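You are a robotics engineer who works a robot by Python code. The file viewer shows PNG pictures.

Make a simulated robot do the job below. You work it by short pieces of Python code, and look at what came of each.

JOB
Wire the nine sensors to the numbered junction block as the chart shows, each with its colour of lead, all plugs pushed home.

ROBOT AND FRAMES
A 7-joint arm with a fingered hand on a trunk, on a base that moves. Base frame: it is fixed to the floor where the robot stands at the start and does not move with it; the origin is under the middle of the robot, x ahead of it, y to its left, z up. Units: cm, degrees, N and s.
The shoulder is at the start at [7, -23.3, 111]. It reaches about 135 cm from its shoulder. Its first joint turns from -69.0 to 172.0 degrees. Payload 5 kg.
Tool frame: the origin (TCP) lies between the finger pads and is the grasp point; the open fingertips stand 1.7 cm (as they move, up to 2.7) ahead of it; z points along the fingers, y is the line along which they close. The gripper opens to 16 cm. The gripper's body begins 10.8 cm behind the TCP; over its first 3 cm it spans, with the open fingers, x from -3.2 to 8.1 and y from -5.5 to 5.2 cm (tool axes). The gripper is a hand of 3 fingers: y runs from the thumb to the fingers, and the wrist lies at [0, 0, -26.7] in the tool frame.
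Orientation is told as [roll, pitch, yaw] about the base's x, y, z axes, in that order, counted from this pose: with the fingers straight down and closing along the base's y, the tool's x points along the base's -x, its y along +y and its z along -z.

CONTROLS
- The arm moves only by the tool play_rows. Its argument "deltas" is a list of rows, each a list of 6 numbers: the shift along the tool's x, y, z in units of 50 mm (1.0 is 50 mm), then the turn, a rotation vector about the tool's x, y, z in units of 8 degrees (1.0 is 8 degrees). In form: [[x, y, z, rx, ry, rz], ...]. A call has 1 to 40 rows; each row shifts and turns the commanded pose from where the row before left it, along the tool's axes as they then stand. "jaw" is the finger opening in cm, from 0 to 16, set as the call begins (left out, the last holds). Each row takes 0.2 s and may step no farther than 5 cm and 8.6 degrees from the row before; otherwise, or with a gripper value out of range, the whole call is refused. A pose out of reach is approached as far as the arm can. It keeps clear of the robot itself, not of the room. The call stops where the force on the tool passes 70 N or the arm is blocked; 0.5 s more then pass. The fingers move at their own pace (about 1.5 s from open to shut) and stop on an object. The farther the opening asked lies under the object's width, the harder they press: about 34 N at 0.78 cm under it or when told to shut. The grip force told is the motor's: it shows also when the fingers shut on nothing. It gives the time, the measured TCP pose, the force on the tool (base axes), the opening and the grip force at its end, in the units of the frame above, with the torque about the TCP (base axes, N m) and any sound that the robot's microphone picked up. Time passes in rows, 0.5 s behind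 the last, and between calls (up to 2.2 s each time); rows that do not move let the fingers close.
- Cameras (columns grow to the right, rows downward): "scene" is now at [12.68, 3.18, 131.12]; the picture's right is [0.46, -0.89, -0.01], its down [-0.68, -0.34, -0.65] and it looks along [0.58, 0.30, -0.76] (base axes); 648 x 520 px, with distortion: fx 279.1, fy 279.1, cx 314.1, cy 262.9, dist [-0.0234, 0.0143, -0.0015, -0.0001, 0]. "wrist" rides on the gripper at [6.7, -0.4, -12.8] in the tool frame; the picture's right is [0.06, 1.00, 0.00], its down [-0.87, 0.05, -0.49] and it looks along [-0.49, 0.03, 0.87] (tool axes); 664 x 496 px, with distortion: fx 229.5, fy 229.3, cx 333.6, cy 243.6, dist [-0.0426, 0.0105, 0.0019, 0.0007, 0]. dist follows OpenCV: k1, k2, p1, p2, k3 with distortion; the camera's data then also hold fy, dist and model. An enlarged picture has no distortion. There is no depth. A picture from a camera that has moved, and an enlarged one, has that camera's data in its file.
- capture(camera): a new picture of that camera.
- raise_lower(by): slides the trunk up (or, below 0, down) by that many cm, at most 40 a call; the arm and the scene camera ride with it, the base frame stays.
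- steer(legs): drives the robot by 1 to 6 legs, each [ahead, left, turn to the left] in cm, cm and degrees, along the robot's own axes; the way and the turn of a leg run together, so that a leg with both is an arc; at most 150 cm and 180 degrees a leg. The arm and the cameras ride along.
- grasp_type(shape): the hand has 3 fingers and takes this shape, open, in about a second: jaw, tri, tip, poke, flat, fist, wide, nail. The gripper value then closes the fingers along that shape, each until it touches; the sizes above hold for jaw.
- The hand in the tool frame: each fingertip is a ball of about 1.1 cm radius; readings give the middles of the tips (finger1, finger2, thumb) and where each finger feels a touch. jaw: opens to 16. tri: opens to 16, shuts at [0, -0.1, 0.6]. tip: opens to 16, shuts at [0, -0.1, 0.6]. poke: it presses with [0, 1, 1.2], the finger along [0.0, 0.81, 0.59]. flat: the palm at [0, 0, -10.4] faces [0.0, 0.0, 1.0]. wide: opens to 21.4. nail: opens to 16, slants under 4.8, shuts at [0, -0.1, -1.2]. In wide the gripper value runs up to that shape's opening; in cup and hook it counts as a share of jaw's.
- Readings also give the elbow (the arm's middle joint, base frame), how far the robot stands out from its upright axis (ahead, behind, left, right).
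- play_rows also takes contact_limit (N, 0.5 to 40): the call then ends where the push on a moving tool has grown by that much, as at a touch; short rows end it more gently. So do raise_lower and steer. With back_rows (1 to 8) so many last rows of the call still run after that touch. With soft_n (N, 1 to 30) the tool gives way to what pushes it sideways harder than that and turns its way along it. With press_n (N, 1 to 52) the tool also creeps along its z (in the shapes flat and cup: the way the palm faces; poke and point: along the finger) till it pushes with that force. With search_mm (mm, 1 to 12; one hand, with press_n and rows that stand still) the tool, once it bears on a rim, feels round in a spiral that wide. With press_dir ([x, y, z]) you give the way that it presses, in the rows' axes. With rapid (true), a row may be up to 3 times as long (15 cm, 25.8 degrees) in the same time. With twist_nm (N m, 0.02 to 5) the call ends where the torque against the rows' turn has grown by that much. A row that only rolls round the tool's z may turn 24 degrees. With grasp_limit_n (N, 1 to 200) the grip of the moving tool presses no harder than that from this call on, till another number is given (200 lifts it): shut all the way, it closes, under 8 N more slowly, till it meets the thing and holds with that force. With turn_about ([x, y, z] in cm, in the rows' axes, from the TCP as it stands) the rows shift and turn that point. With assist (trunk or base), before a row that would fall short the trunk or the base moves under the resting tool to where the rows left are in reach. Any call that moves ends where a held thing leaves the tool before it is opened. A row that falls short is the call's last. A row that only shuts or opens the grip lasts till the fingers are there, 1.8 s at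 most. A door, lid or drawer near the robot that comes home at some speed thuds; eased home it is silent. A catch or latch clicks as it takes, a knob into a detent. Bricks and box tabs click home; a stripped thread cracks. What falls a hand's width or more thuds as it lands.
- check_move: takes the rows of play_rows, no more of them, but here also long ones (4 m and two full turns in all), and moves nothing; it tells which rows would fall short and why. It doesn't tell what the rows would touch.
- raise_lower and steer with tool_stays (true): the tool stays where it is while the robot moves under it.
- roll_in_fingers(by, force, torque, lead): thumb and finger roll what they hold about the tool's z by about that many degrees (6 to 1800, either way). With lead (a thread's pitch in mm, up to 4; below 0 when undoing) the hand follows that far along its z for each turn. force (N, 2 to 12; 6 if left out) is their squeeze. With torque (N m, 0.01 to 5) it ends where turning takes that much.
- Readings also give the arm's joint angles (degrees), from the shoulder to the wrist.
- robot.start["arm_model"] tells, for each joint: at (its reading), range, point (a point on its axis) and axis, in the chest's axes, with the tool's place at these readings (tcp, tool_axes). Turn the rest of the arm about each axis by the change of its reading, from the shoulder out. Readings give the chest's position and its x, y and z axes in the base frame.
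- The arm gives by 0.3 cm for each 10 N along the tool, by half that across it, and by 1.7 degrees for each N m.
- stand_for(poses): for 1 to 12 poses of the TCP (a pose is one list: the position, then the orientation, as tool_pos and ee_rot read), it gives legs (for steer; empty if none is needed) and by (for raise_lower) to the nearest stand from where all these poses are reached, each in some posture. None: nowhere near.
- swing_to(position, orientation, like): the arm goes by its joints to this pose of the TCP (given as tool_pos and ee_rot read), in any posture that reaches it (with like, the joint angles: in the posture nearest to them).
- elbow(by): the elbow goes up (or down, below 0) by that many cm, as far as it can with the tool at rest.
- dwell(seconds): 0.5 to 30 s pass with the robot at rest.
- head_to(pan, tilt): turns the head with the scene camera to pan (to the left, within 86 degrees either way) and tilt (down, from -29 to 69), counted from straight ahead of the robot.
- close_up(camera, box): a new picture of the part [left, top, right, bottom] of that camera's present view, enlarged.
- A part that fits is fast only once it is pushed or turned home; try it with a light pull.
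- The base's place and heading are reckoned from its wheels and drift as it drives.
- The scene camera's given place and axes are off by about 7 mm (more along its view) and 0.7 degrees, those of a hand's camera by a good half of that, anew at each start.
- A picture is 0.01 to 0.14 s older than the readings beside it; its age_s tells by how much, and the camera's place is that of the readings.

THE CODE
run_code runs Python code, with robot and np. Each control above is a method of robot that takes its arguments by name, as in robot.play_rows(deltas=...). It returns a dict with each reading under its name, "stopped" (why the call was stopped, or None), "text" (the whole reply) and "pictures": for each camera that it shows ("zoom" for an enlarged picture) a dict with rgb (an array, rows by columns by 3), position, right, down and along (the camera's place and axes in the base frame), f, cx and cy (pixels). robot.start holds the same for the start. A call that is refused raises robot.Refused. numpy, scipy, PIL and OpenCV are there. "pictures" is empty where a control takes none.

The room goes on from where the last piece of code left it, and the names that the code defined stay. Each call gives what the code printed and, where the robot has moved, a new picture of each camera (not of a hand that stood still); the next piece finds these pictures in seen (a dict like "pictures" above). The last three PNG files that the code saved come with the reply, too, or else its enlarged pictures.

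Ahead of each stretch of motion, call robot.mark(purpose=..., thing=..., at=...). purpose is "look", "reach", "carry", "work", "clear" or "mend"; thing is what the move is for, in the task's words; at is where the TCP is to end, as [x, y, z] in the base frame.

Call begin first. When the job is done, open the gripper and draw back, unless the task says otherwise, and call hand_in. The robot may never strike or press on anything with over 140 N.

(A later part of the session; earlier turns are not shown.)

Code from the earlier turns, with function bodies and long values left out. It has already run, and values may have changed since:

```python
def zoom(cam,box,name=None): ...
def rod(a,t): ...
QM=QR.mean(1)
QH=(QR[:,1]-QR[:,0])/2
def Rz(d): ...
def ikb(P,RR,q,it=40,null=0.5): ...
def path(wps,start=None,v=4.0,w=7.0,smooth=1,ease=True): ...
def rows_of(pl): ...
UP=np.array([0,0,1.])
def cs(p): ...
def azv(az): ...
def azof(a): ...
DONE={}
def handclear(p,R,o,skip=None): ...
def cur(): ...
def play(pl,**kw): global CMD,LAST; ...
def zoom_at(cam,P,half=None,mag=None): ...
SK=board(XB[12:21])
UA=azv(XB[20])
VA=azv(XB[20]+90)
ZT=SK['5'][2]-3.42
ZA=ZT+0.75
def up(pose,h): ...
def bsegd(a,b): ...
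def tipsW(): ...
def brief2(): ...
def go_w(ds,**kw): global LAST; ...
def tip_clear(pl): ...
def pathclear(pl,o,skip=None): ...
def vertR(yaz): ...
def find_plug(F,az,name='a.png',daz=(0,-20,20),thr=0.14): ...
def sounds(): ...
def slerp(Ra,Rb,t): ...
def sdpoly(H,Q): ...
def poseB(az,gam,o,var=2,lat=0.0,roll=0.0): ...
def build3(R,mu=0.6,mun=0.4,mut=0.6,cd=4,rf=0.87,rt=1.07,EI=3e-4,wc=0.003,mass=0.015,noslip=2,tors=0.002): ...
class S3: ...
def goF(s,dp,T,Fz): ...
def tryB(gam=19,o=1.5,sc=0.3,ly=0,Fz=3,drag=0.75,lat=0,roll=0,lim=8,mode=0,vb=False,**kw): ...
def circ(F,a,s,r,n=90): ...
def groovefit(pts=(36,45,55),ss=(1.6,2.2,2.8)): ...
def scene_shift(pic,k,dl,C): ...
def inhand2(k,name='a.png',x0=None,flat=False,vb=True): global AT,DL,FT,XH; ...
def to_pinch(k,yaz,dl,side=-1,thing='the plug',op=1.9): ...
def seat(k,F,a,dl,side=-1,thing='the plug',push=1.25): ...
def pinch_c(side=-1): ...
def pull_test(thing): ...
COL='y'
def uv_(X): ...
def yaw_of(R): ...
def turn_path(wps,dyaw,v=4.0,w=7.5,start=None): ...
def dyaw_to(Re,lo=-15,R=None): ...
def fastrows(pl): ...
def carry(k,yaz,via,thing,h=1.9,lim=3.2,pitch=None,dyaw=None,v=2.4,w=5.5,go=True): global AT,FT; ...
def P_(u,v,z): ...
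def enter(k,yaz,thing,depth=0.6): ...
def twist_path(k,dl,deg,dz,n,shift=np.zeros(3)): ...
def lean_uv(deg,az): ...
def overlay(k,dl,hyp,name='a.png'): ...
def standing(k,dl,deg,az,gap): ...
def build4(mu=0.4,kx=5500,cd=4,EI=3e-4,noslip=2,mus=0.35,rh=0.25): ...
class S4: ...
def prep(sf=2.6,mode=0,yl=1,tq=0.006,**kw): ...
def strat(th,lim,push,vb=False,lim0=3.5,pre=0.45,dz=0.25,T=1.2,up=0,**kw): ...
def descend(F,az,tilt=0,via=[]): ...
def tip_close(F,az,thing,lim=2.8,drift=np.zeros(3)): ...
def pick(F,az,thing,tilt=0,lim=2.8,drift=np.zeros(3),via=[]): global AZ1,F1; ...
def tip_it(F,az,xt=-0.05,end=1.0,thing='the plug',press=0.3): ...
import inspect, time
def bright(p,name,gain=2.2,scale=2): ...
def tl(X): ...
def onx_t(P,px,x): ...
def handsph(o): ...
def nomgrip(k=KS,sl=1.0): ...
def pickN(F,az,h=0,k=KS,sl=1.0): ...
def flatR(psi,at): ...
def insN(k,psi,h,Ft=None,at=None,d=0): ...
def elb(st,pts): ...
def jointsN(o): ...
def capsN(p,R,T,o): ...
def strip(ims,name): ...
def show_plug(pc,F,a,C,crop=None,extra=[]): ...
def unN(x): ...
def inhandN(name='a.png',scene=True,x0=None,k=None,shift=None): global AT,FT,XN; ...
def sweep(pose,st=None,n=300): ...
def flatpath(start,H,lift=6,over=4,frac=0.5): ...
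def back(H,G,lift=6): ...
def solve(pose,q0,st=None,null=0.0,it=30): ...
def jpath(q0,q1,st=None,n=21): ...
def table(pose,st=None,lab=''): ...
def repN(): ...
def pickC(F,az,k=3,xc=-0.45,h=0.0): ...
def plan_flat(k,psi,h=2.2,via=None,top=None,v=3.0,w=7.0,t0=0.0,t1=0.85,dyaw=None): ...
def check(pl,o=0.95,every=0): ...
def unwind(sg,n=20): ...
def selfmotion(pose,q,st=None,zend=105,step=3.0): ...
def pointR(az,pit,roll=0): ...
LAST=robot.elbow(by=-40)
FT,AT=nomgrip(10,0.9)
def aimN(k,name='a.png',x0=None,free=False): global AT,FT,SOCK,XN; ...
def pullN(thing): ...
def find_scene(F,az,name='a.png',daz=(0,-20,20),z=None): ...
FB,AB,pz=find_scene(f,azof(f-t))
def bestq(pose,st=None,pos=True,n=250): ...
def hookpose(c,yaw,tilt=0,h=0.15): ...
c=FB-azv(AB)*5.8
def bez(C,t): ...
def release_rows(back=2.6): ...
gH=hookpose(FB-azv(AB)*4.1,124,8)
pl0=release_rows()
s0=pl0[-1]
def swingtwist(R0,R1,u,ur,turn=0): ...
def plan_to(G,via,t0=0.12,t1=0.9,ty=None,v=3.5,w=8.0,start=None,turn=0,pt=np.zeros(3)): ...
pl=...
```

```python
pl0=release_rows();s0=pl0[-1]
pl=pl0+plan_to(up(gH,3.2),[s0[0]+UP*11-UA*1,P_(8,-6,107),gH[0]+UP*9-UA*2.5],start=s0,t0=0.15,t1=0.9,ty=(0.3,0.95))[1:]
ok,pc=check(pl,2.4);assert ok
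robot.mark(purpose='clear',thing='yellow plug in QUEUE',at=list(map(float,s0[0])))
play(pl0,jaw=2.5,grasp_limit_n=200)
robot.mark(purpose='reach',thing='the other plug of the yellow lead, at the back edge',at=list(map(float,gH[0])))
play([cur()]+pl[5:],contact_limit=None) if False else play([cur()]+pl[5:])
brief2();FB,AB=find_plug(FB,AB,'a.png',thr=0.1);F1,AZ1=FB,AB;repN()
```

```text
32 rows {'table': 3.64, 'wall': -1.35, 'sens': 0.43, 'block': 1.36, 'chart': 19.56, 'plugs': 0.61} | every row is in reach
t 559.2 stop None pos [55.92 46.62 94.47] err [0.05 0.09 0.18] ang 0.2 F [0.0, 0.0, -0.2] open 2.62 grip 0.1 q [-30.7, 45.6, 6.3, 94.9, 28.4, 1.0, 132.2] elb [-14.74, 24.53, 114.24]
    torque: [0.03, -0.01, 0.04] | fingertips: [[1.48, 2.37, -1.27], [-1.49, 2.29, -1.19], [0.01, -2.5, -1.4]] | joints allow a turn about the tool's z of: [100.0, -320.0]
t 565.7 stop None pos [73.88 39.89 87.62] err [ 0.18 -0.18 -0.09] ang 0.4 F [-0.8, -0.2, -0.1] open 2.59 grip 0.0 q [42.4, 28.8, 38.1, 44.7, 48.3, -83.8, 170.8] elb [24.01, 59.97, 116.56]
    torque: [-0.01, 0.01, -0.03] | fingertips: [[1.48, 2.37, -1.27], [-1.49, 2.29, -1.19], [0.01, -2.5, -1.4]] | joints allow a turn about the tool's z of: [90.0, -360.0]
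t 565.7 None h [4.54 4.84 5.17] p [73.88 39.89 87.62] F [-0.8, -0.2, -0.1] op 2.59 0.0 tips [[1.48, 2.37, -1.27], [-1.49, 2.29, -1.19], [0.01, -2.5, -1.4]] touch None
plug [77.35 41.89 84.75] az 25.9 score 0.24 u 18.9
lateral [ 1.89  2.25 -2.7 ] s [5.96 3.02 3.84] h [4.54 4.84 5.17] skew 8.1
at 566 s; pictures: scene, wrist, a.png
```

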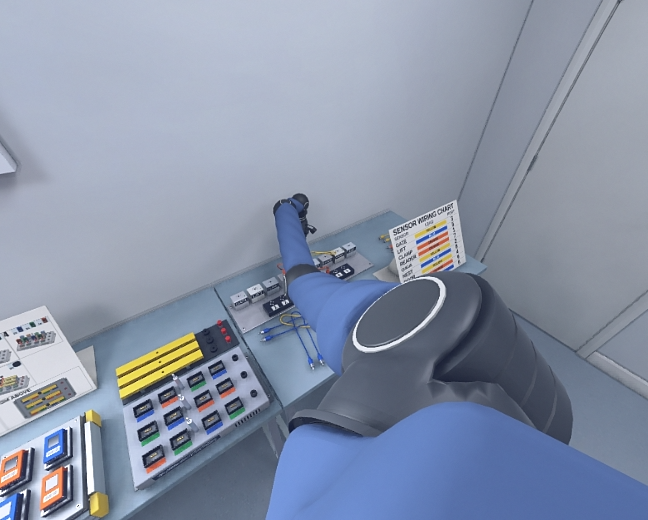

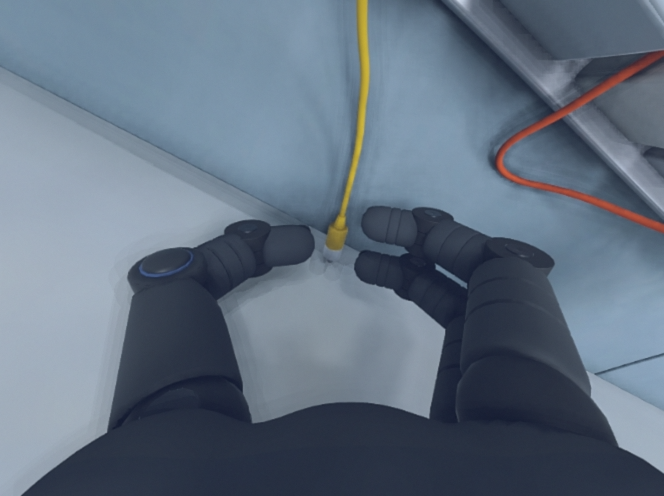

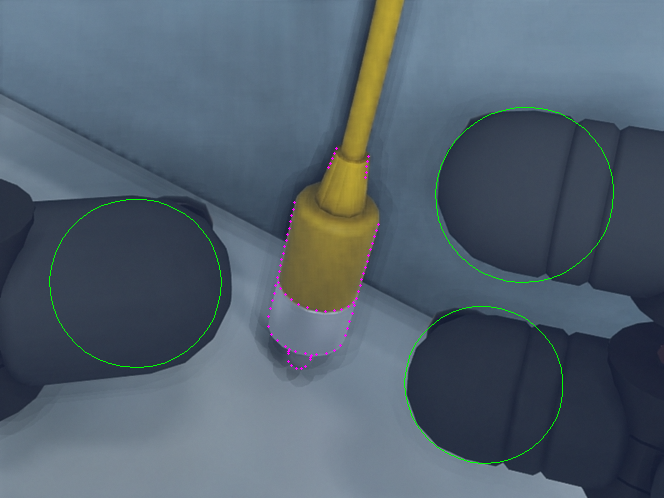

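```python
a=azv(AZ1);l=np.cross(UP,a);p,R=cur();TP=np.array(LAST['fingertips'])
Rv=vertR(124);R1=Rv@rod([0,1.,0],np.radians(3.5))
if R1[2,0]>0: R1=Rv@rod([0,1.,0],np.radians(-3.5))
T=TP@R1.T;th=F1-a*3.75-l*2.45;p1=th-T[2];p1[2]=ZT+1.12-T[0,2];g1=(p1,R1);print(handclear(*g1,2.6),(T+p1)[:,2]-ZT,bestq(g1))
R2=Rz(44)@R1;tail=P_(9.5,-3.6,ZA);p2=tail+Rz(44)@((p1-(F1-a*4))*[1,1,0]);p2[2]=p1[2];g2=(p2,R2);print(handclear(*g2,2.4),bestq(g2))
pl=path([up(g1,1.2)],v=1.2,w=3);pl+=path([g1],start=pl[-1],v=0.6,ease=False)[1:];ok,pc=check(pl,2.6)
pd=path([(p1*0.6+p2*0.4+VA*0.8,Rz(22)@R1),g2],start=g1,v=1.0,w=5);print(pathclear(pd,1.0));check(pl+pd[1:],1.0)
assert ok and pc['wall']>-2.0
play(pl,contact_limit=4);brief2();repN()
```

```text
{'table': 0.1, 'wall': -1.93, 'sens': 7.0, 'block': 15.82, 'chart': 33.36, 'plugs': 9.0} [1.12 1.22 1.34] (12, 38, 208, array([ 58.,  35.,  50.,  14.,  56., -61., 159.]), array([ 31.,  57., 128.]))
{'table': 0.11, 'wall': 0.16, 'sens': -0.64, 'block': 8.18, 'chart': 32.16, 'plugs': 1.72} (22, 37, 182, array([ 39.,  28.,  33.,  44.,  62., -92., 118.]), array([ 23.,  60., 114.]))
7 rows {'table': 0.1, 'wall': -1.93, 'sens': 6.99, 'block': 15.82, 'chart': 31.51, 'plugs': 8.6} | every row is in reach
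{'table': 0.18, 'wall': -1.85, 'sens': -0.15, 'block': 8.6, 'chart': 32.16, 'plugs': 2.25}
17 rows {'table': 0.18, 'wall': -1.85, 'sens': -0.15, 'block': 8.6, 'chart': 31.51, 'plugs': 2.25} | every row is in reach
t 567.9 stop None pos [73.78 40.33 84.08] err [0.05 0.16 0.15] ang 0.2 F [1.1, -0.1, 0.7] open 2.59 grip 0.1 q [52.4, 32.0, 43.0, 24.7, 54.7, -71.6, 162.7] elb [28.82, 59.23, 123.79]
    torque: [-0.02, 0.03, 0.01] | fingertips: [[1.48, 2.37, -1.27], [-1.49, 2.29, -1.19], [0.01, -2.5, -1.4]] | touch: [[2.1, 1.6, -0.23], -, -] | joints allow a turn about the tool's z of: [10.0, -360.0]
t 567.9 None h [1.26 1.36 1.49] p [73.78 40.34 84.08] F [1.1, -0.1, 0.7] op 2.59 0.1 tips [[1.48, 2.37, -1.27], [-1.49, 2.29, -1.19], [0.01, -2.5, -1.4]] touch [[2.1, 1.6, -0.23], None, None]
lateral [ 2.3   2.63 -2.32] s [5.76 2.81 3.64] h [1.26 1.36 1.49] skew 8.0
at 568 s; pictures: scene, wrist
```

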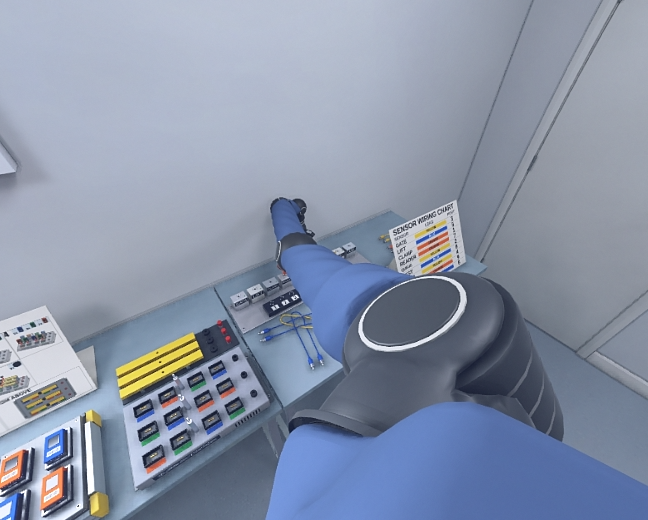

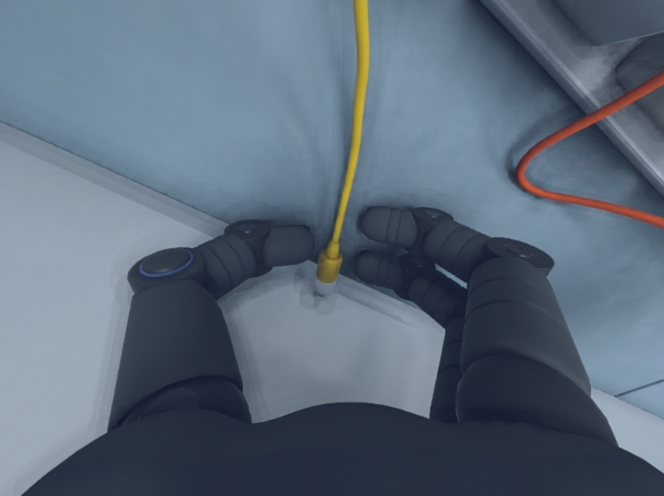

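```python
robot.mark(purpose='work',thing='draw the yellow plug away from the wall',at=list(map(float,p2+UA*0.8)))
go_w([UP*0.1,0*UP,0*UP],jaw=0,grasp_limit_n=4);brief2()
zz=zoom('wrist',[283,215,393,298]);bright(zz,'b.png',1.3,1.0)
p1=cur()[0];g2=(np.r_[(p2+UA*0.85)[:2],p1[2]+0.05],R2)
pd=path([(p1*0.6+g2[0]*0.4+VA*0.6,Rz(20)@R1),g2],v=1.0,w=5);ok,pc=check(pd,1.0);assert ok
play(pd,contact_limit=6);brief2()
p,R=cur();F1,AZ1=find_plug(p+R@np.array([-3.8,-0.5,0]),68,'a.png',thr=0.05);repN()
```

```text
t 569.0 None h [1.19 1.16 1.29] p [73.73 40.27 84.01] F [-0.03, 0.12, 0.09] op 0.48 0.0 tips [[1.55, 1.05, -1.27], [-1.51, 1.21, -1.06], [-0.01, -1.65, -1.27]] touch [None, [-1.57, 0.25, -1.02], [-0.32, -0.62, -1.47]]
10 rows {'table': 0.26, 'wall': -1.91, 'sens': 0.63, 'block': 9.46, 'chart': 32.82, 'plugs': 3.04} | every row is in reach
t 572.8 stop None pos [68.   44.46 84.06] err [-0.35  0.01 -0.  ] ang 0.3 F [0.2, 0.9, -0.1] open 0.17 grip 3.6 q [40.5, 27.7, 32.1, 43.4, 66.2, -90.8, 114.4] elb [22.92, 60.58, 114.73]
    torque: [0.06, -0.01, 0.0] | fingertips: [[1.57, 0.72, -1.23], [-1.52, 1.17, -1.22], [0.02, -1.5, -1.32]] | touch: [-, [-1.62, 0.28, -1.05], [-0.43, -0.64, -1.39]] | joints allow a turn about the tool's z of: [90.0, -360.0]
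t 572.8 None h [1.2  1.37 1.39] p [67.99 44.46 84.06] F [0.2, 0.9, -0.1] op 0.17 3.6 tips [[1.57, 0.72, -1.23], [-1.52, 1.17, -1.22], [0.02, -1.5, -1.32]] touch [None, [-1.62, 0.28, -1.05], [-0.43, -0.64, -1.39]]
plug [69.98 48.48 84.75] az 63.2 score 0.17 u 12.4
lateral [ 0.24  1.47 -1.51] s [6.25 3.39 4.19] h [1.2  1.37 1.39] skew 15.0
at 573 s; pictures: scene, wrist, b.png, a.png
```

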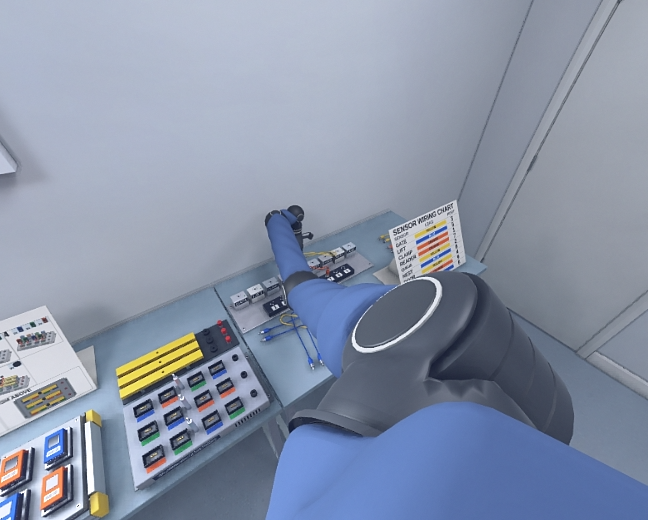

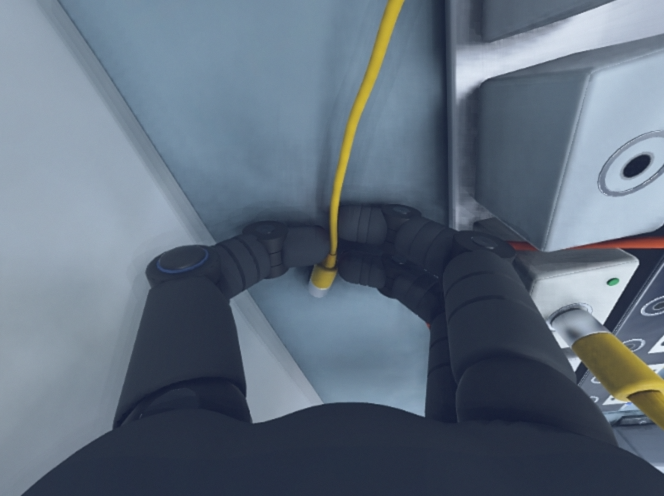

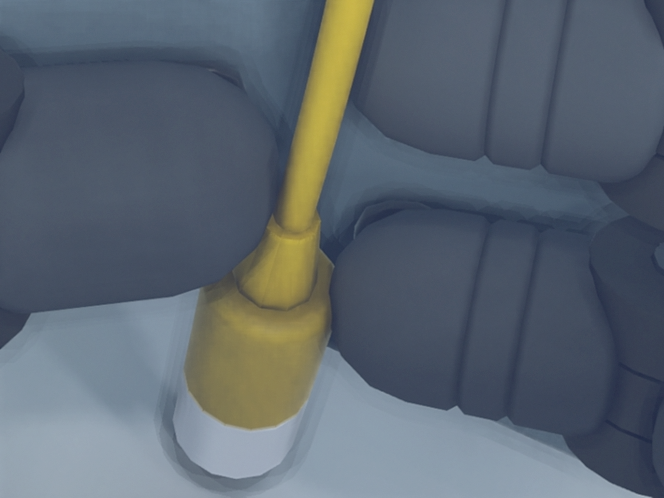

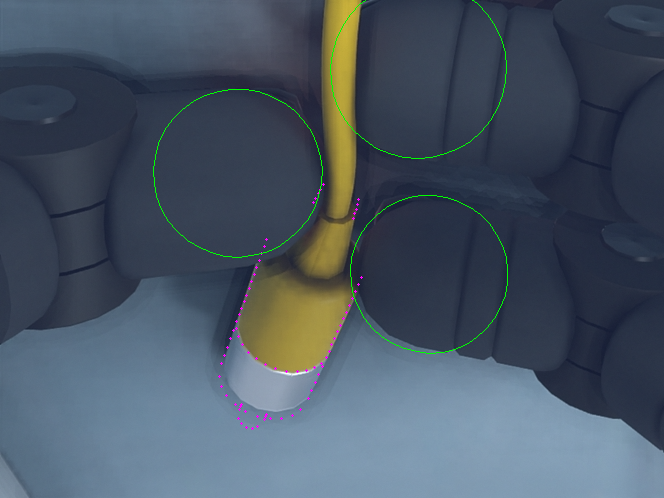

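```python
p,R=cur();a=azv(AZ1);tg=(p+a*1.2+UP*0.9,vertR(166))
robot.mark(purpose='reach',thing='the other plug of the yellow lead',at=list(map(float,p+a*2.2-UP*0.2)))
play([(p,R),(p,R),(p+UP*0.3,R)]+path([tg],start=(p+UP*0.3,R),v=0.7,w=3,ease=False)[1:],jaw=2.6,grasp_limit_n=200)
F1,AZ1=find_plug(F1-a*0.3,AZ1,'a.png',thr=0.05);repN();print(handclear(*pickN(F1,AZ1,k=9,sl=0.95),2.4))
```

```text
t 574.9 stop None pos [68.82 45.51 85.05] err [ 0.28 -0.02  0.09] ang 0.5 F [0.3, 0.8, -0.2] open 2.76 grip 0.1 q [42.0, 28.1, 27.4, 41.3, 69.2, -90.6, 116.5] elb [24.0, 61.1, 116.05]
    torque: [0.01, 0.0, -0.05] | fingertips: [[1.49, 2.48, -1.1], [-1.54, 2.44, -1.21], [-0.04, -2.54, -1.29]] | joints allow a turn about the tool's z of: [80.0, -360.0]
plug [70.17 48.36 84.75] az 62.8 score 0.25 u 12.6
lateral [ 1.97  2.61 -2.58] s [5.17 2.21 2.55] h [2.16 2.29 2.33] skew 13.0
{'table': 0.01, 'wall': -1.65, 'sens': 1.42, 'block': 10.33, 'chart': 35.63, 'plugs': 2.96}
at 575 s; pictures: scene, wrist, a.png
```

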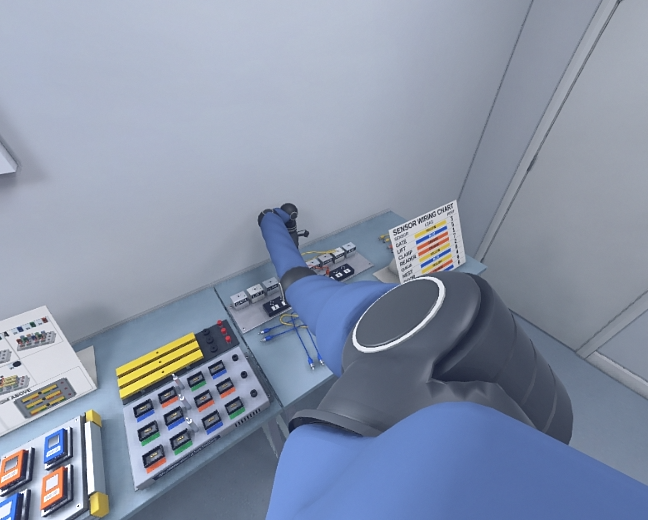

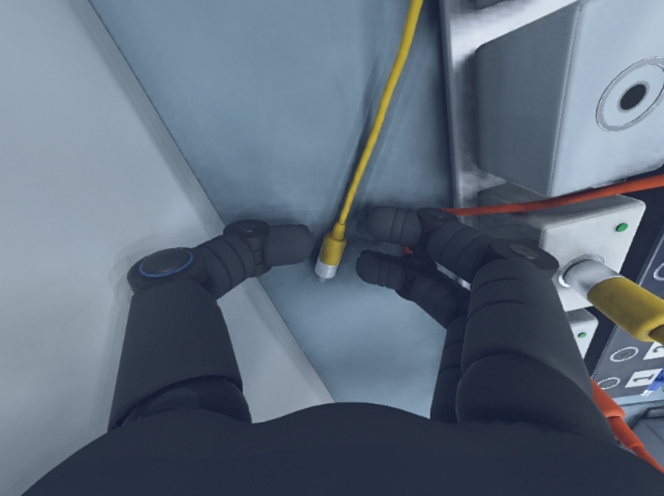

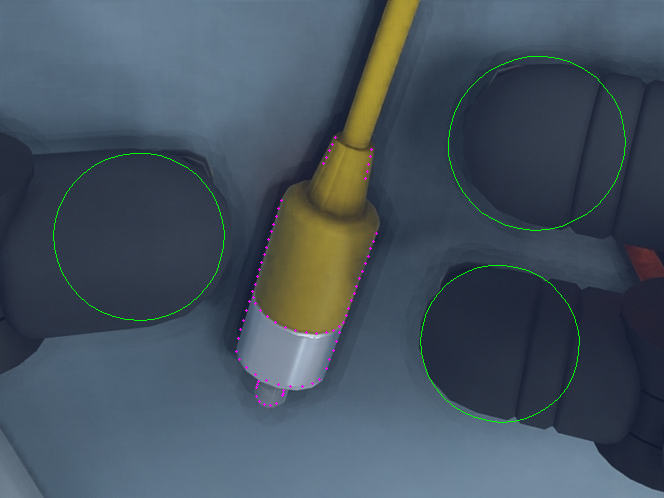

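```python
def grip(F,az,thing,k=9,sl=0.98,off=0.0,dz=0.0,jaw=None,lift=1.6):
    global F1,AZ1
    g=pickN(F,az,h=0.22+dz,k=k,sl=sl);g=(g[0]+g[1][:,1]*off,g[1]);p,R=cur();hh=p[2]-g[0][2]
    robot.mark(purpose='reach',thing=thing,at=list(map(float,g[0]-UP*0.2)))
    pl=path([up(g,min(1.5,hh*0.6))],v=1.3,w=5,ease=False);pl+=path([g],start=pl[-1],v=0.7,ease=False)[1:]
    LASTK=dict(jaw=jaw) if jaw else {}
    globals()['LAST']=robot.play_rows(deltas=rows_of(pl),**LASTK);F1,AZ1=F,az;repN();print('  F',LAST['ft_force'],LAST.get('touch'),LAST['stopped'])
    T=tipsW();a=azv(az);l=np.cross(UP,a)
    if LAST['stopped'] or LAST['ft_force'][2]>7: return False
    F,az=find_plug(F,az,'b.png',daz=(0,),thr=0.08);a=azv(az);l=np.cross(UP,a);F1,AZ1=F,az
    ds=-(T[1]-F)@a-(sl+0.08);dl=-((T[1]-F)@l+(T[2]-F)@l+0.15)/2+off
    if abs(ds)>0.8 or abs(dl)>0.9: print('plug moved',ds,dl);return False
    d=a*ds*(abs(ds)>0.07)+l*dl*(abs(dl)>0.25)
    go_w([d-UP*0.12,-UP*0.06,0*UP],press_n=3);print('  pressed h',(tipsW()[:,2]-ZT).round(2),LAST.get('mean force',LAST['ft_force']),[t is not None for t in LAST.get('touch') or []])
    go_w([0*UP]*2,jaw=0,grasp_limit_n=5,press_n=3);brief2()
    F1,AZ1=find_plug(F,az,'b.png',daz=(0,),thr=0.05);repN();T=tipsW();s2=-(T[1]-F1)@azv(AZ1)
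    t=LAST.get('touch')
    if not t or any(x is None for x in t) or not 0.75<s2<1.25 or LAST['opening']>1.2 or max(T[:,2]-ZT)>1.35: print('grip doubtful');return False
    return liftN(thing,lift)
def liftN(thing,lift=1.6):
    robot.mark(purpose='carry',thing=thing,at=list(map(float,cur()[0]+UP*lift)))
    go_w([0*UP]*2+[UP*0.3,UP*0.5,UP*(lift-0.8)],grasp_limit_n=15);brief2()
    if LAST['stopped']: return False
    inhandN(x0=[0.98,0,-0.75,8,0],scene=False);return abs(XN[4])<6 and all(x is not None for x in LAST['touch'])
print(grip(F1,AZ1,'the other plug of the yellow lead',off=0.15,jaw=2.2))
```

```text
lateral [ 1.95  2.32 -1.86] s [4.22 1.24 2.05] h [1.25 1.27 1.34] skew 9.1
  F [0.1, -0.5, -0.5] None None
plug [70.   48.26 84.75] az 62.7 score 0.26 u 12.4
  pressed h [1.18 1.24 1.24] [-0.7, -0.4, 4.7] [True, True, True]
t 577.8 None h [1.27 1.23 1.33] p [68.78 46.42 84.04] F [-1.15, 0.32, 3.85] op 0.92 4.6 tips [[1.5, 1.42, -1.23], [-1.48, 1.42, -1.19], [-0.03, -1.76, -1.29]] touch [[1.55, 0.73, -0.59], [-1.37, 0.8, -0.72], [-0.09, -1.02, -0.77]]
plug [69.78 48.5  84.75] az 65.1 score 0.20 u 12.2
lateral [ 1.26  1.63 -1.71] s [3.97 1.01 2.07] h [1.27 1.23 1.33] skew 7.0
t 579.3 None h [2.44 2.53 2.71] p [69.07 46.54 85.28] F [0.5, 0.4, -0.6] op 0.7 15.4 tips [[1.47, 1.28, -1.15], [-1.5, 1.26, -1.25], [0.02, -1.6, -1.42]] touch [[1.52, 0.51, -1.0], [-1.42, 0.49, -0.92], [-0.07, -0.76, -0.99]]
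in hand: s2 1.00 y -0.00 z -0.73 skew 7.1 pitch -0.7 shift [-0.02 -0.  ] score 0.33 | tip [-3.23 -0.4  -0.7 ]
True
at 579 s; pictures: scene, wrist, b.png, a.png
```

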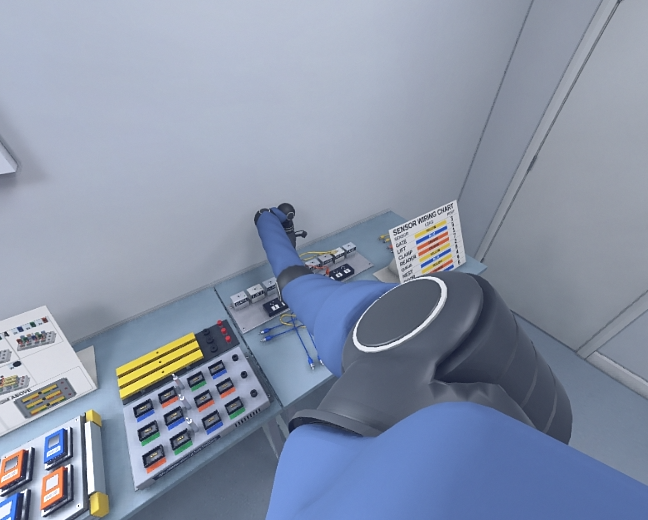

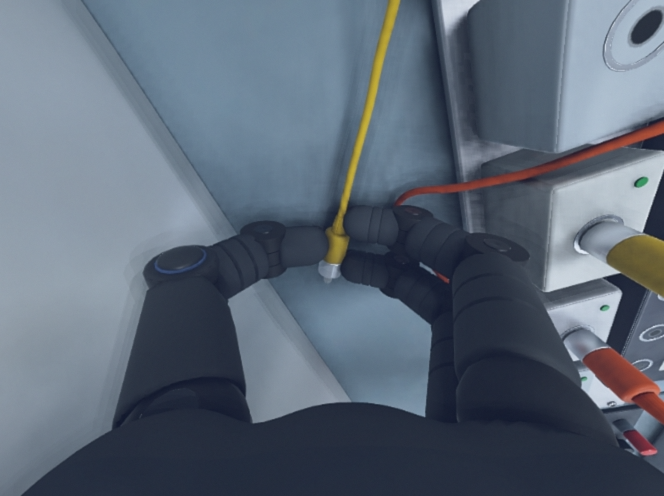

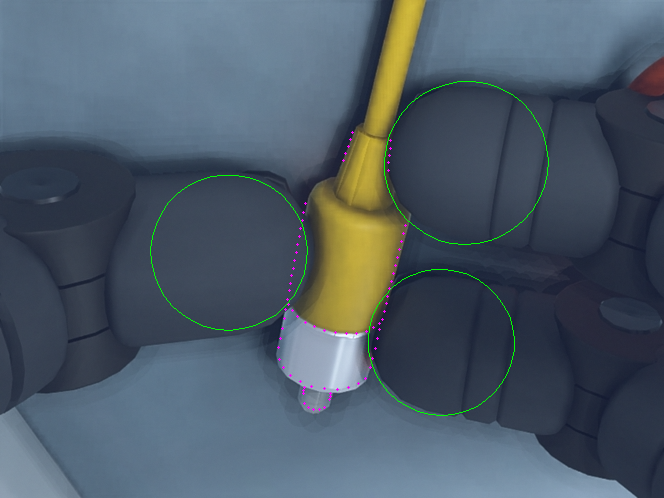

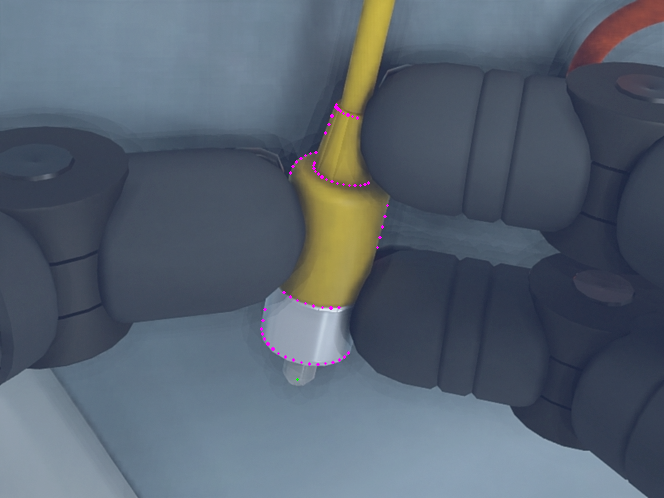

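```python
def insN(k,psi,h,Ft=None,at=None,d=0,pit=0):
    if Ft is None: Ft,at=FT,AT
    R=flatR(7+psi,at)
    if pit: R=rod(azv(97+psi),np.radians(pit))@R
    Fw=SK[k]+d+UP*h;a=R@at;Fw=Fw-a*0.95*[1,1,0];return Fw-R@Ft,R
H=insN('2',0,2.2,pit=3);print(H[1][:,2],handclear(*insN('2',0,0.08,pit=3),0.7))
p,R=cur();F0=p+R@FT
pl=plan_to(H,[F0+UP*9,P_(11,10,99),P_(6,18,100),P_(-7,15,99),SK['2']+UP*7],t0=0.08,t1=0.85,ty=(0.06,0.7),pt=FT,v=3.0,w=7.5)
ok,pc=check(pl,0.7,every=5);print(tip_clear(pl))
assert ok and min(v for k,v in pc.items() if k!='wall')>0.3 and pc['wall']>-1.9
robot.mark(purpose='carry',thing='yellow plug to port 2',at=list(map(float,H[0])))
play(pl);brief2()
if not LAST['stopped']: tip=aimN('2')
zs=cs(zoom_at('scene',[P_(14,22,ZT),P_(-14,-20,ZT)]));bright(zs,'c.png',1.2,1.6)
```

```text
[ 0.99  0.12 -0.06] {'table': 2.45, 'wall': 25.23, 'sens': 5.56, 'block': 0.21, 'chart': 36.87, 'plugs': 7.33}
26 rows {'table': 1.59, 'wall': -1.31, 'sens': 1.89, 'block': 2.33, 'chart': 34.32, 'plugs': 3.14} | every row is in reach
0 [69.1 46.5 85.3] [ 44.  27.  29.  39.  68. -88. 121.] e0.0 elb [ 25.  62. 117.] ([49.4, 43.4, 41.3, 41.2], 5.7)
5 [68.6 50.3 95.3] [  32.   29.   19.   66.   60. -106.  120.] e0.0 elb [ 19.  57. 110.] ([46.5, 42.0, 42.9, 42.2], 7.3)
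10 [66.7 57.6 98.7] [ 26.  13.  33.  90.  45. -93.  97.] e0.0 elb [ 11.  68. 103.] ([57.8, 49.0, 44.2, 44.1], 11.7)
15 [ 62.6  62.1 100.5] [ 31.  -9.  57. 106.  16. -77.  67.] e0.0 elb [  3.  88. 103.] ([78.8, 51.4, 44.9, 44.8], 18.2)
20 [ 55.5  62.3 100.9] [ 44. -20.  95. 113. -53. -63.  63.] e0.0 elb [  4. 100. 111.] ([86.3, 48.9, 44.7, 44.4], 27.3)
25 [48.7 59.3 93.3] [ 26. -19.  96. 103. -68. -24.  67.] e0.0 elb [ -7.  92. 101.] ([84.7, 44.0, 42.1, 41.9], 35.4)
26 [48.7 59.3 91.9] [ 24. -19.  94. 102. -66. -22.  66.] e0.0 elb [ -8.  92. 100.] ([84.5, 43.8, 42.0, 41.9], 35.4)
5.35
t 586.8 stop None pos [48.67 59.35 91.77] err [-0.04  0.05 -0.09] ang 0.4 F [-0.3, -1.1, -0.3] open 0.63 grip 15.0 q [-7.9, -8.1, 49.1, 105.2, -26.5, -6.8, 84.8] elb [-27.33, 69.78, 94.26]
    torque: [0.01, 0.0, 0.02] | fingertips: [[1.5, 1.12, -1.34], [-1.5, 1.26, -1.25], [0.02, -1.6, -1.42]] | touch: [[1.47, 0.36, -0.69], [-1.35, 0.46, -0.92], [-0.18, -0.65, -0.9]] | joints allow a turn about the tool's z of: [10.0, -300.0]
t 586.8 None h [9.5  6.54 7.68] p [48.66 59.35 91.78] F [-0.3, -1.1, -0.3] op 0.63 15.0 tips [[1.5, 1.12, -1.34], [-1.5, 1.26, -1.25], [0.02, -1.6, -1.42]] touch [[1.47, 0.36, -0.69], [-1.35, 0.46, -0.92], [-0.18, -0.65, -0.9]]
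rings [0.03 0.12] 19083 [0.01 0.05] 3866
s2 0.86 y -0.04 z -0.65 skew 5.9 pitch 3.5 lam -0.13 score 0.43 | tip-socket u,v,z [-0.14 -0.1   1.17] lean u,v [7.2 1.5]
at 587 s; pictures: scene, wrist, a.png, c.png
```

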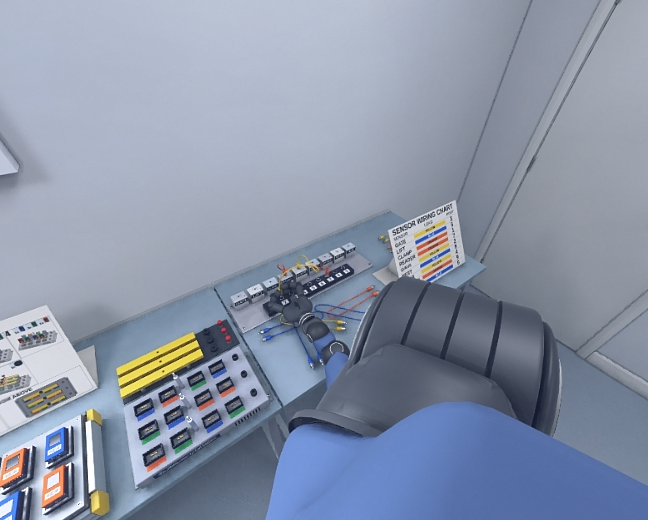

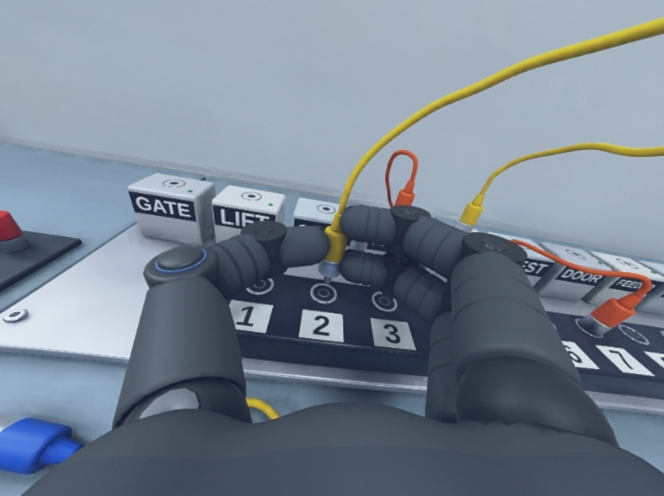

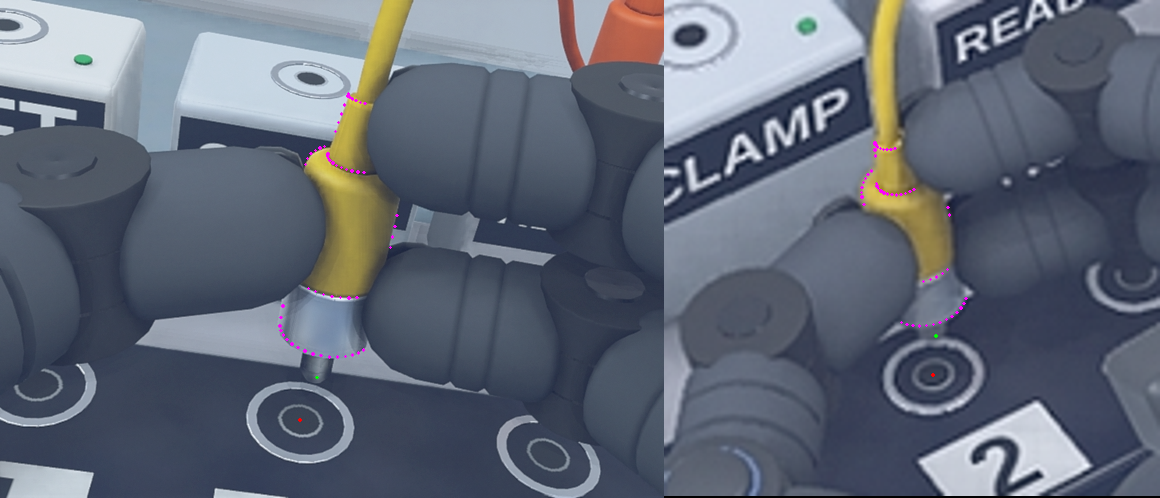

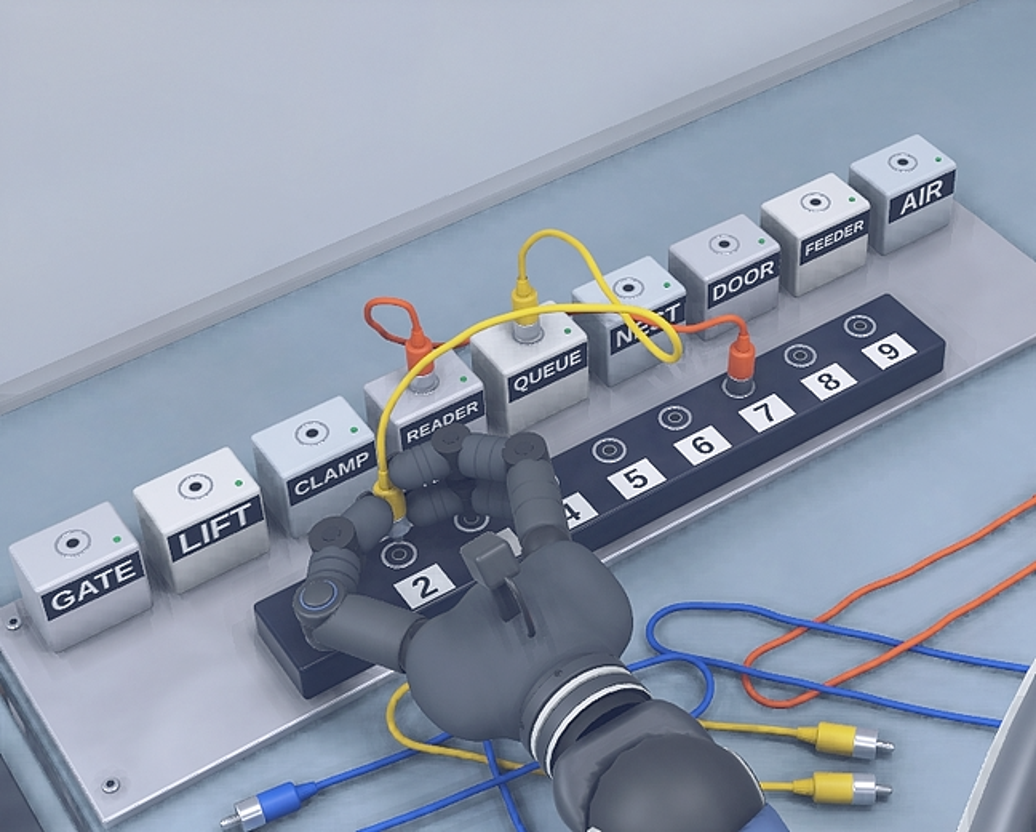

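```python
def align(k,psi,pit,h=1.2):
    H=insN(k,psi,h,d=SOCK-SK[k],pit=pit);return H
H=align('2',10,3.5,1.25);print(H[1][:,2],handclear(*align('2',10,3.5,0.08),0.7));pl=path([H],v=0.5,w=3.5,ease=False);ok,pc=check(pl,0.7);assert ok
robot.mark(purpose='work',thing='yellow plug into port 2',at=list(map(float,H[0]-UP*1.17)))
play(pl);brief2()
p,R=cur();F=p+R@FT;t=F+R@AT*0.95-SOCK;print('predicted',uv_(t+SK['QUEUE']),t[2]);S0=SOCK.copy();tip=aimN('2')
```

```text
[ 0.96  0.3  -0.  ] {'table': 0.83, 'wall': 24.78, 'sens': 5.03, 'block': 0.1, 'chart': 32.29, 'plugs': 6.89}
4 rows {'table': 2.0, 'wall': 24.78, 'sens': 5.03, 'block': 1.25, 'chart': 32.34, 'plugs': 6.81} | every row is in reach
t 588.5 stop None pos [48.53 59.44 91.2 ] err [-0.04 -0.07  0.22] ang 0.1 F [0.0, 0.3, 0.2] open 0.63 grip 14.4 q [-10.2, -1.8, 49.2, 100.0, -35.9, 2.2, 90.3] elb [-26.53, 63.32, 93.94]
    torque: [-0.01, -0.01, -0.01] | fingertips: [[1.5, 1.12, -1.34], [-1.5, 1.26, -1.25], [0.02, -1.6, -1.42]] | touch: [[1.34, 0.38, -0.69], [-1.4, 0.51, -0.97], [-0.25, -0.73, -0.89]] | joints allow a turn about the tool's z of: [90.0, -310.0]
t 588.5 None h [8.81 5.84 7.06] p [48.53 59.44 91.19] F [0.0, 0.3, 0.2] op 0.63 14.4 tips [[1.5, 1.12, -1.34], [-1.5, 1.26, -1.25], [0.02, -1.6, -1.42]] touch [[1.34, 0.38, -0.69], [-1.4, 0.51, -0.97], [-0.25, -0.73, -0.89]]
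predicted [-0.1 -0.1] 0.5251636157402118
rings [0.15 0.03] 13666 [-0.01  0.03] 1217
s2 0.90 y -0.05 z -0.61 skew 6.5 pitch 3.7 lam -0.27 score 0.42 | tip-socket u,v,z [-0.01  0.1   0.41] lean u,v [3.8 0.2]
at 588 s; pictures: scene, wrist, a.png
```

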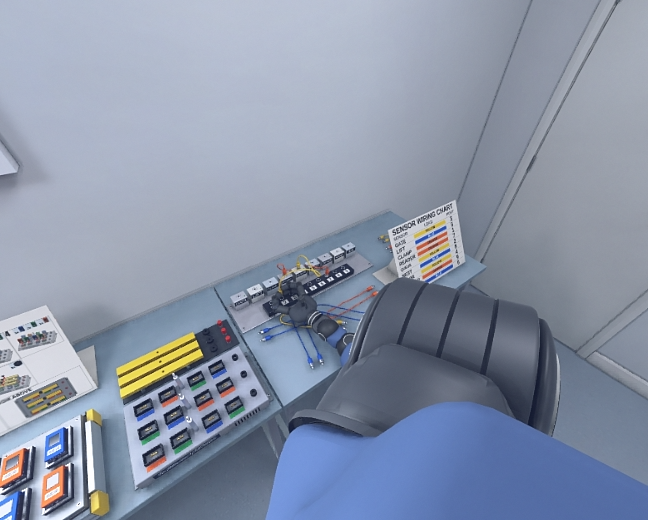

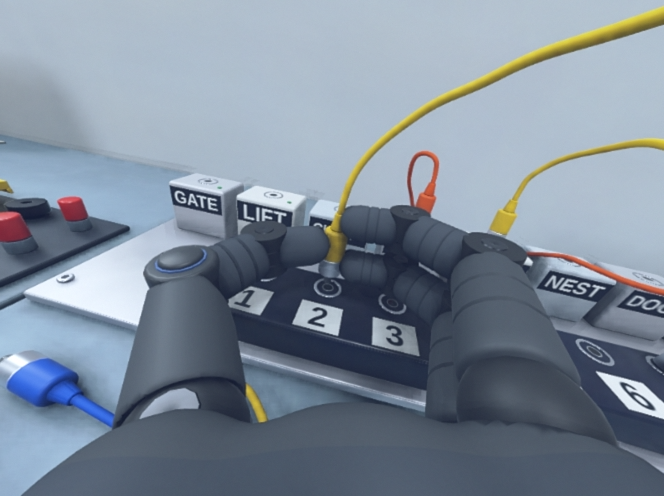

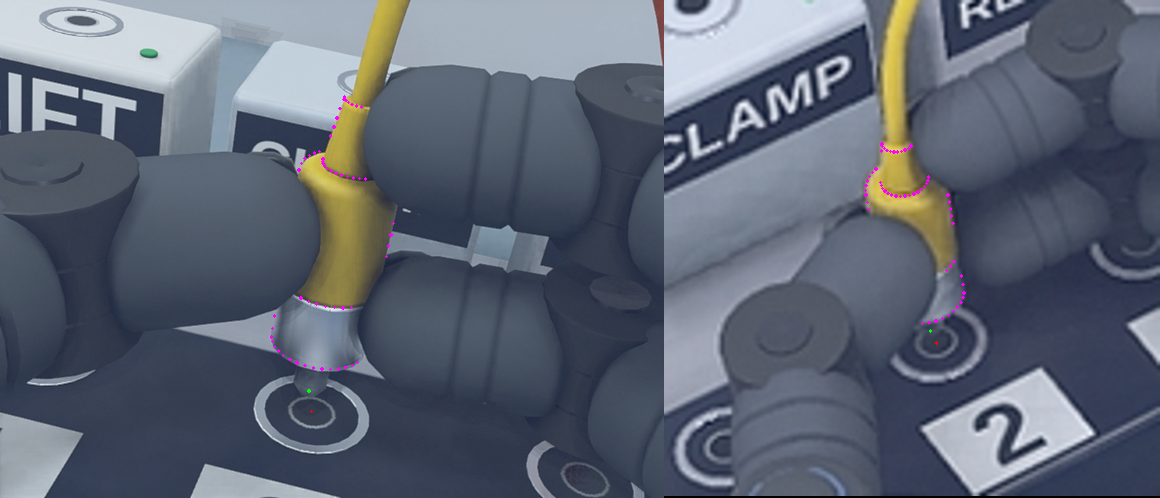

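```python
def seatN(k,tip,thing,sq=28):
    p,R=cur();a=R@AT;z0=p[2];lat=-tip*[1,1,0];up_=a*[1,1,0]*2.0
    robot.mark(purpose='work',thing=thing,at=list(map(float,p-tip-UP*0.87)))
    d=max(tip[2]-0.15,0);rows=([lat-UP*d*0.55,-UP*d*0.45] if d>0.5 else [lat-UP*d])+[-UP*0.2,-UP*0.2,-UP*0.17+up_*0.2,-UP*0.13+up_*0.2,0*UP,0*UP]
    go_w(rows,contact_limit=8);f=LAST.get('mean force',LAST['ft_force']);dep=z0-cur()[0][2]-tip[2];print('started: depth %.2f'%dep,f,LAST['stopped'],LAST.get('touch'))
    zz=zoom('wrist',[283,215,393,298]);bright(zz,'b.png',1.2,1.0)
    if LAST['stopped'] or dep<0.22 or f[2]>9 or np.hypot(f[0],f[1])>5: return False
    n=0.87-dep+0.38;go_w([0*UP]+[-UP*n/5+up_*0.08]*5+[0*UP]*2,grasp_limit_n=sq,contact_limit=15);sn=sounds();dep=z0-cur()[0][2]-tip[2]
    print('pushed: depth %.2f'%dep,LAST.get('mean force',LAST['ft_force']),LAST['stopped'],sn,LAST.get('touch'))
    zz=zoom('wrist',[283,215,393,298]);bright(zz,'b.png',1.2,1.0)
    if not any('snap' in s_ or 'click' in s_ for s_ in sn): return False
    f=pullN(thing);zz=zoom('wrist',[283,215,393,298]);bright(zz,'b.png',1.2,1.0)
    if f<-1.8: DONE[k]=COL;return True
    return False
print(seatN('2',tip,'the yellow plug in port 2'))
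```

```text
started: depth 0.45 [0.83, -0.22, 4.94] None [[1.31, 0.37, -0.67], [-1.41, 0.48, -1.05], [-0.27, -0.7, -0.8]]
pushed: depth 1.06 [0.33, 1.44, 9.66] None ['heard: snap'] [[1.21, 0.4, -0.42], [-1.53, 0.5, -0.81], [-0.28, -0.68, -0.72]]
pull [1.66, 0.81, -5.63] rose 0.04 None []
True
at 593 s; pictures: scene, wrist, b.png
```

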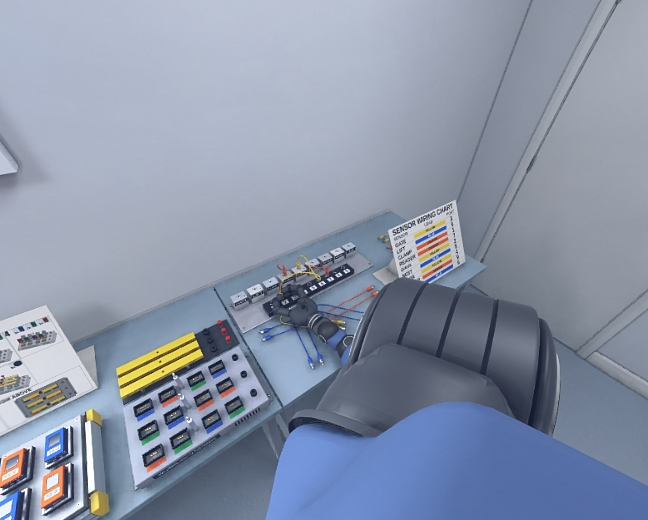

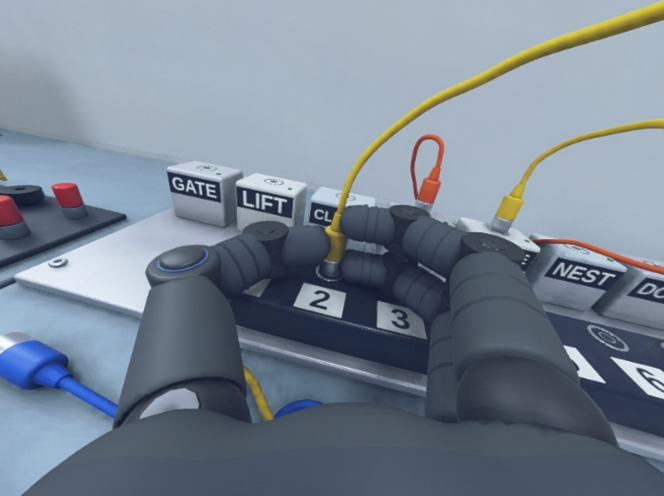

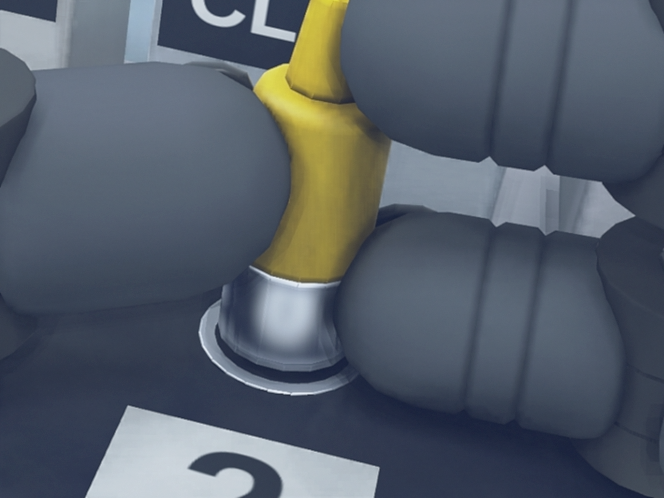

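```python
exec(inspect.getsource(pullN).replace('+0.33','+0.26'))
G0=nomgrip(7.5,1.0)
poses={'bB':pickN([37.5,70.5],90,h=2),'bA':pickN([17,60],178,h=2),'yF':pickN([27,42],235,h=2),'bC':pickN([24,29],222,h=2),'oF':pickN([37,21],272,h=2),
 'AIR':insN('AIR',-15,0.1,*G0),'LIFT':insN('LIFT',-8,0.1,*G0),'DOOR':insN('DOOR',-16,0.1,*G0),'6':insN('6',-25,0.1,*G0),'9':insN('9',-5,0.1,*G0),'1':insN('1',-25,0.1,*G0)}
seeds=np.array([[20,25,30,80,d,-90,e] for d in (-40,30) for e in (-60,40,130)]+[[-10,25,20,90,0,0,110]],float)
S=[(x,y,yaw,h) for x in (-38.3,-46,-54,-62,-70) for y in (60,72,84.4,96) for yaw in (0,15,30,45) for h in (39,44)]
P=[];RR=[];CA=[];CP=[]
for x,y,yaw,h in S:
    ca=Rz(yaw);cp=np.array([x,y,110.9+h])+ca@[0.8,-0.8,0]
    for H in poses.values(): P.append(ca.T@(H[0]-cp));RR.append(ca.T@H[1]);CA.append(ca);CP.append(cp)
n=len(seeds);q,e,pts=ikb(np.repeat(np.array(P),n,0),np.repeat(np.array(RR),n,0),np.tile(seeds,(len(P),1)),it=40)
pw=pts@np.repeat(np.array(CA),n,0).transpose(0,2,1)+np.repeat(np.array(CP),n,0)[:,None]
cl=np.min([bsegd(pw[:,3],pw[:,4]),bsegd(pw[:,4],pw[:,5])],0)
ok=(e<0.3)&(pw[:,3,2]<np.repeat(np.array(CP),n,0)[:,2]-22)
m=np.where(ok,(QH-np.abs(q-QM)).min(1),-20).reshape(len(S),len(poses),n);i=m.argmax(2);M=m.max(2);CL=np.take_along_axis(cl.reshape(m.shape),i[...,None],2)[...,0]
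print(list(poses))
for j in np.argsort(-M.min(1))[:12]: print(S[j],M[j].round(0),CL[j].round(0))
j=S.index((-38.3,84.4,30,39));print(S[j],M[j].round(0));j=S.index((-38.3,84.4,30,44));print(S[j],M[j].round(0))
```

```text
['bB', 'bA', 'yF', 'bC', 'oF', 'AIR', 'LIFT', 'DOOR', '6', '9', '1']
(-62, 60, 15, 44) [25. 10. 12. 11. 21. 28. 25. 36. 35. 47. 21.] [44. 49. 31. 21.  9.  8. 52. 22. 35. 13. 57.]
(-54, 60, 0, 44) [13.  9. 11. 10. 17. 36. 16. 33. 30. 39. 14.] [43. 49. 31. 21.  9.  9. 50. 22. 35. 13. 53.]
(-70, 60, 45, 44) [24.  9. 12. 12. 25. 18. 41. 39. 41. 48. 32.] [44. 49. 31. 21.  9.  8. 52. 22. 35. 13. 57.]
(-54, 72, 0, 44) [16.  8. 11. 11. 21. 27. 26. 37. 36. 43. 23.] [44. 49. 31. 21.  9.  8. 51. 22. 35. 13. 57.]
(-62, 60, 30, 44) [19.  8. 10.  9. 16. 41. 39. 49. 33. 53. 24.] [53. 49. 31. 21.  9.  8. 50. 22. 35. 13. 57.]
(-54, 60, 15, 44) [16.  7.  9.  8. 14. 49. 32. 46. 31. 48. 19.] [45. 49. 31. 21.  9.  8. 47. 22. 35. 13. 54.]
(-62, 72, 30, 44) [15.  7. 10. 11. 21. 28. 44. 47. 42. 52. 29.] [53. 49. 31. 21.  9.  8. 52. 22. 35. 13. 57.]
(-46, 60, 0, 44) [12.  7.  8.  7. 12. 42. 23. 37. 30. 40. 15.] [52. 49. 31. 21.  9.  8. 45. 22. 35. 13. 54.]
(-54, 72, 15, 44) [12.  7.  9.  9. 16. 43. 39. 49. 40. 51. 25.] [46. 49. 31. 21.  9.  8. 49. 22. 35. 13. 56.]
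(-62, 60, 45, 44) [12.  7.  9.  8. 15. 46. 39. 53. 37. 51. 29.] [46. 49. 31. 21.  9.  8. 48. 22. 35. 13. 57.]
(-54, 84.4, 15, 44) [11.  7. 10. 11. 22. 25. 44. 48. 46. 51. 32.] [53. 49. 31. 21.  9.  9. 52. 22. 35. 13. 57.]
(-62, 60, 0, 39) [12.  8. 11.  9. 23. 16.  6. 27. 28. 38. 12.] [45. 49. 31. 21.  9.  8. 53. 22. 35. 13. 54.]
(-38.3, 84.4, 30, 39) [-20.   0.   0.   1.   5.  51.  45.  47.  43.  43.  30.]
(-38.3, 84.4, 30, 44) [ 4.  7.  6.  6. 10. 52. 45. 49. 45. 45. 29.]
at 593 s; pictures: none, as the robot has not moved
```

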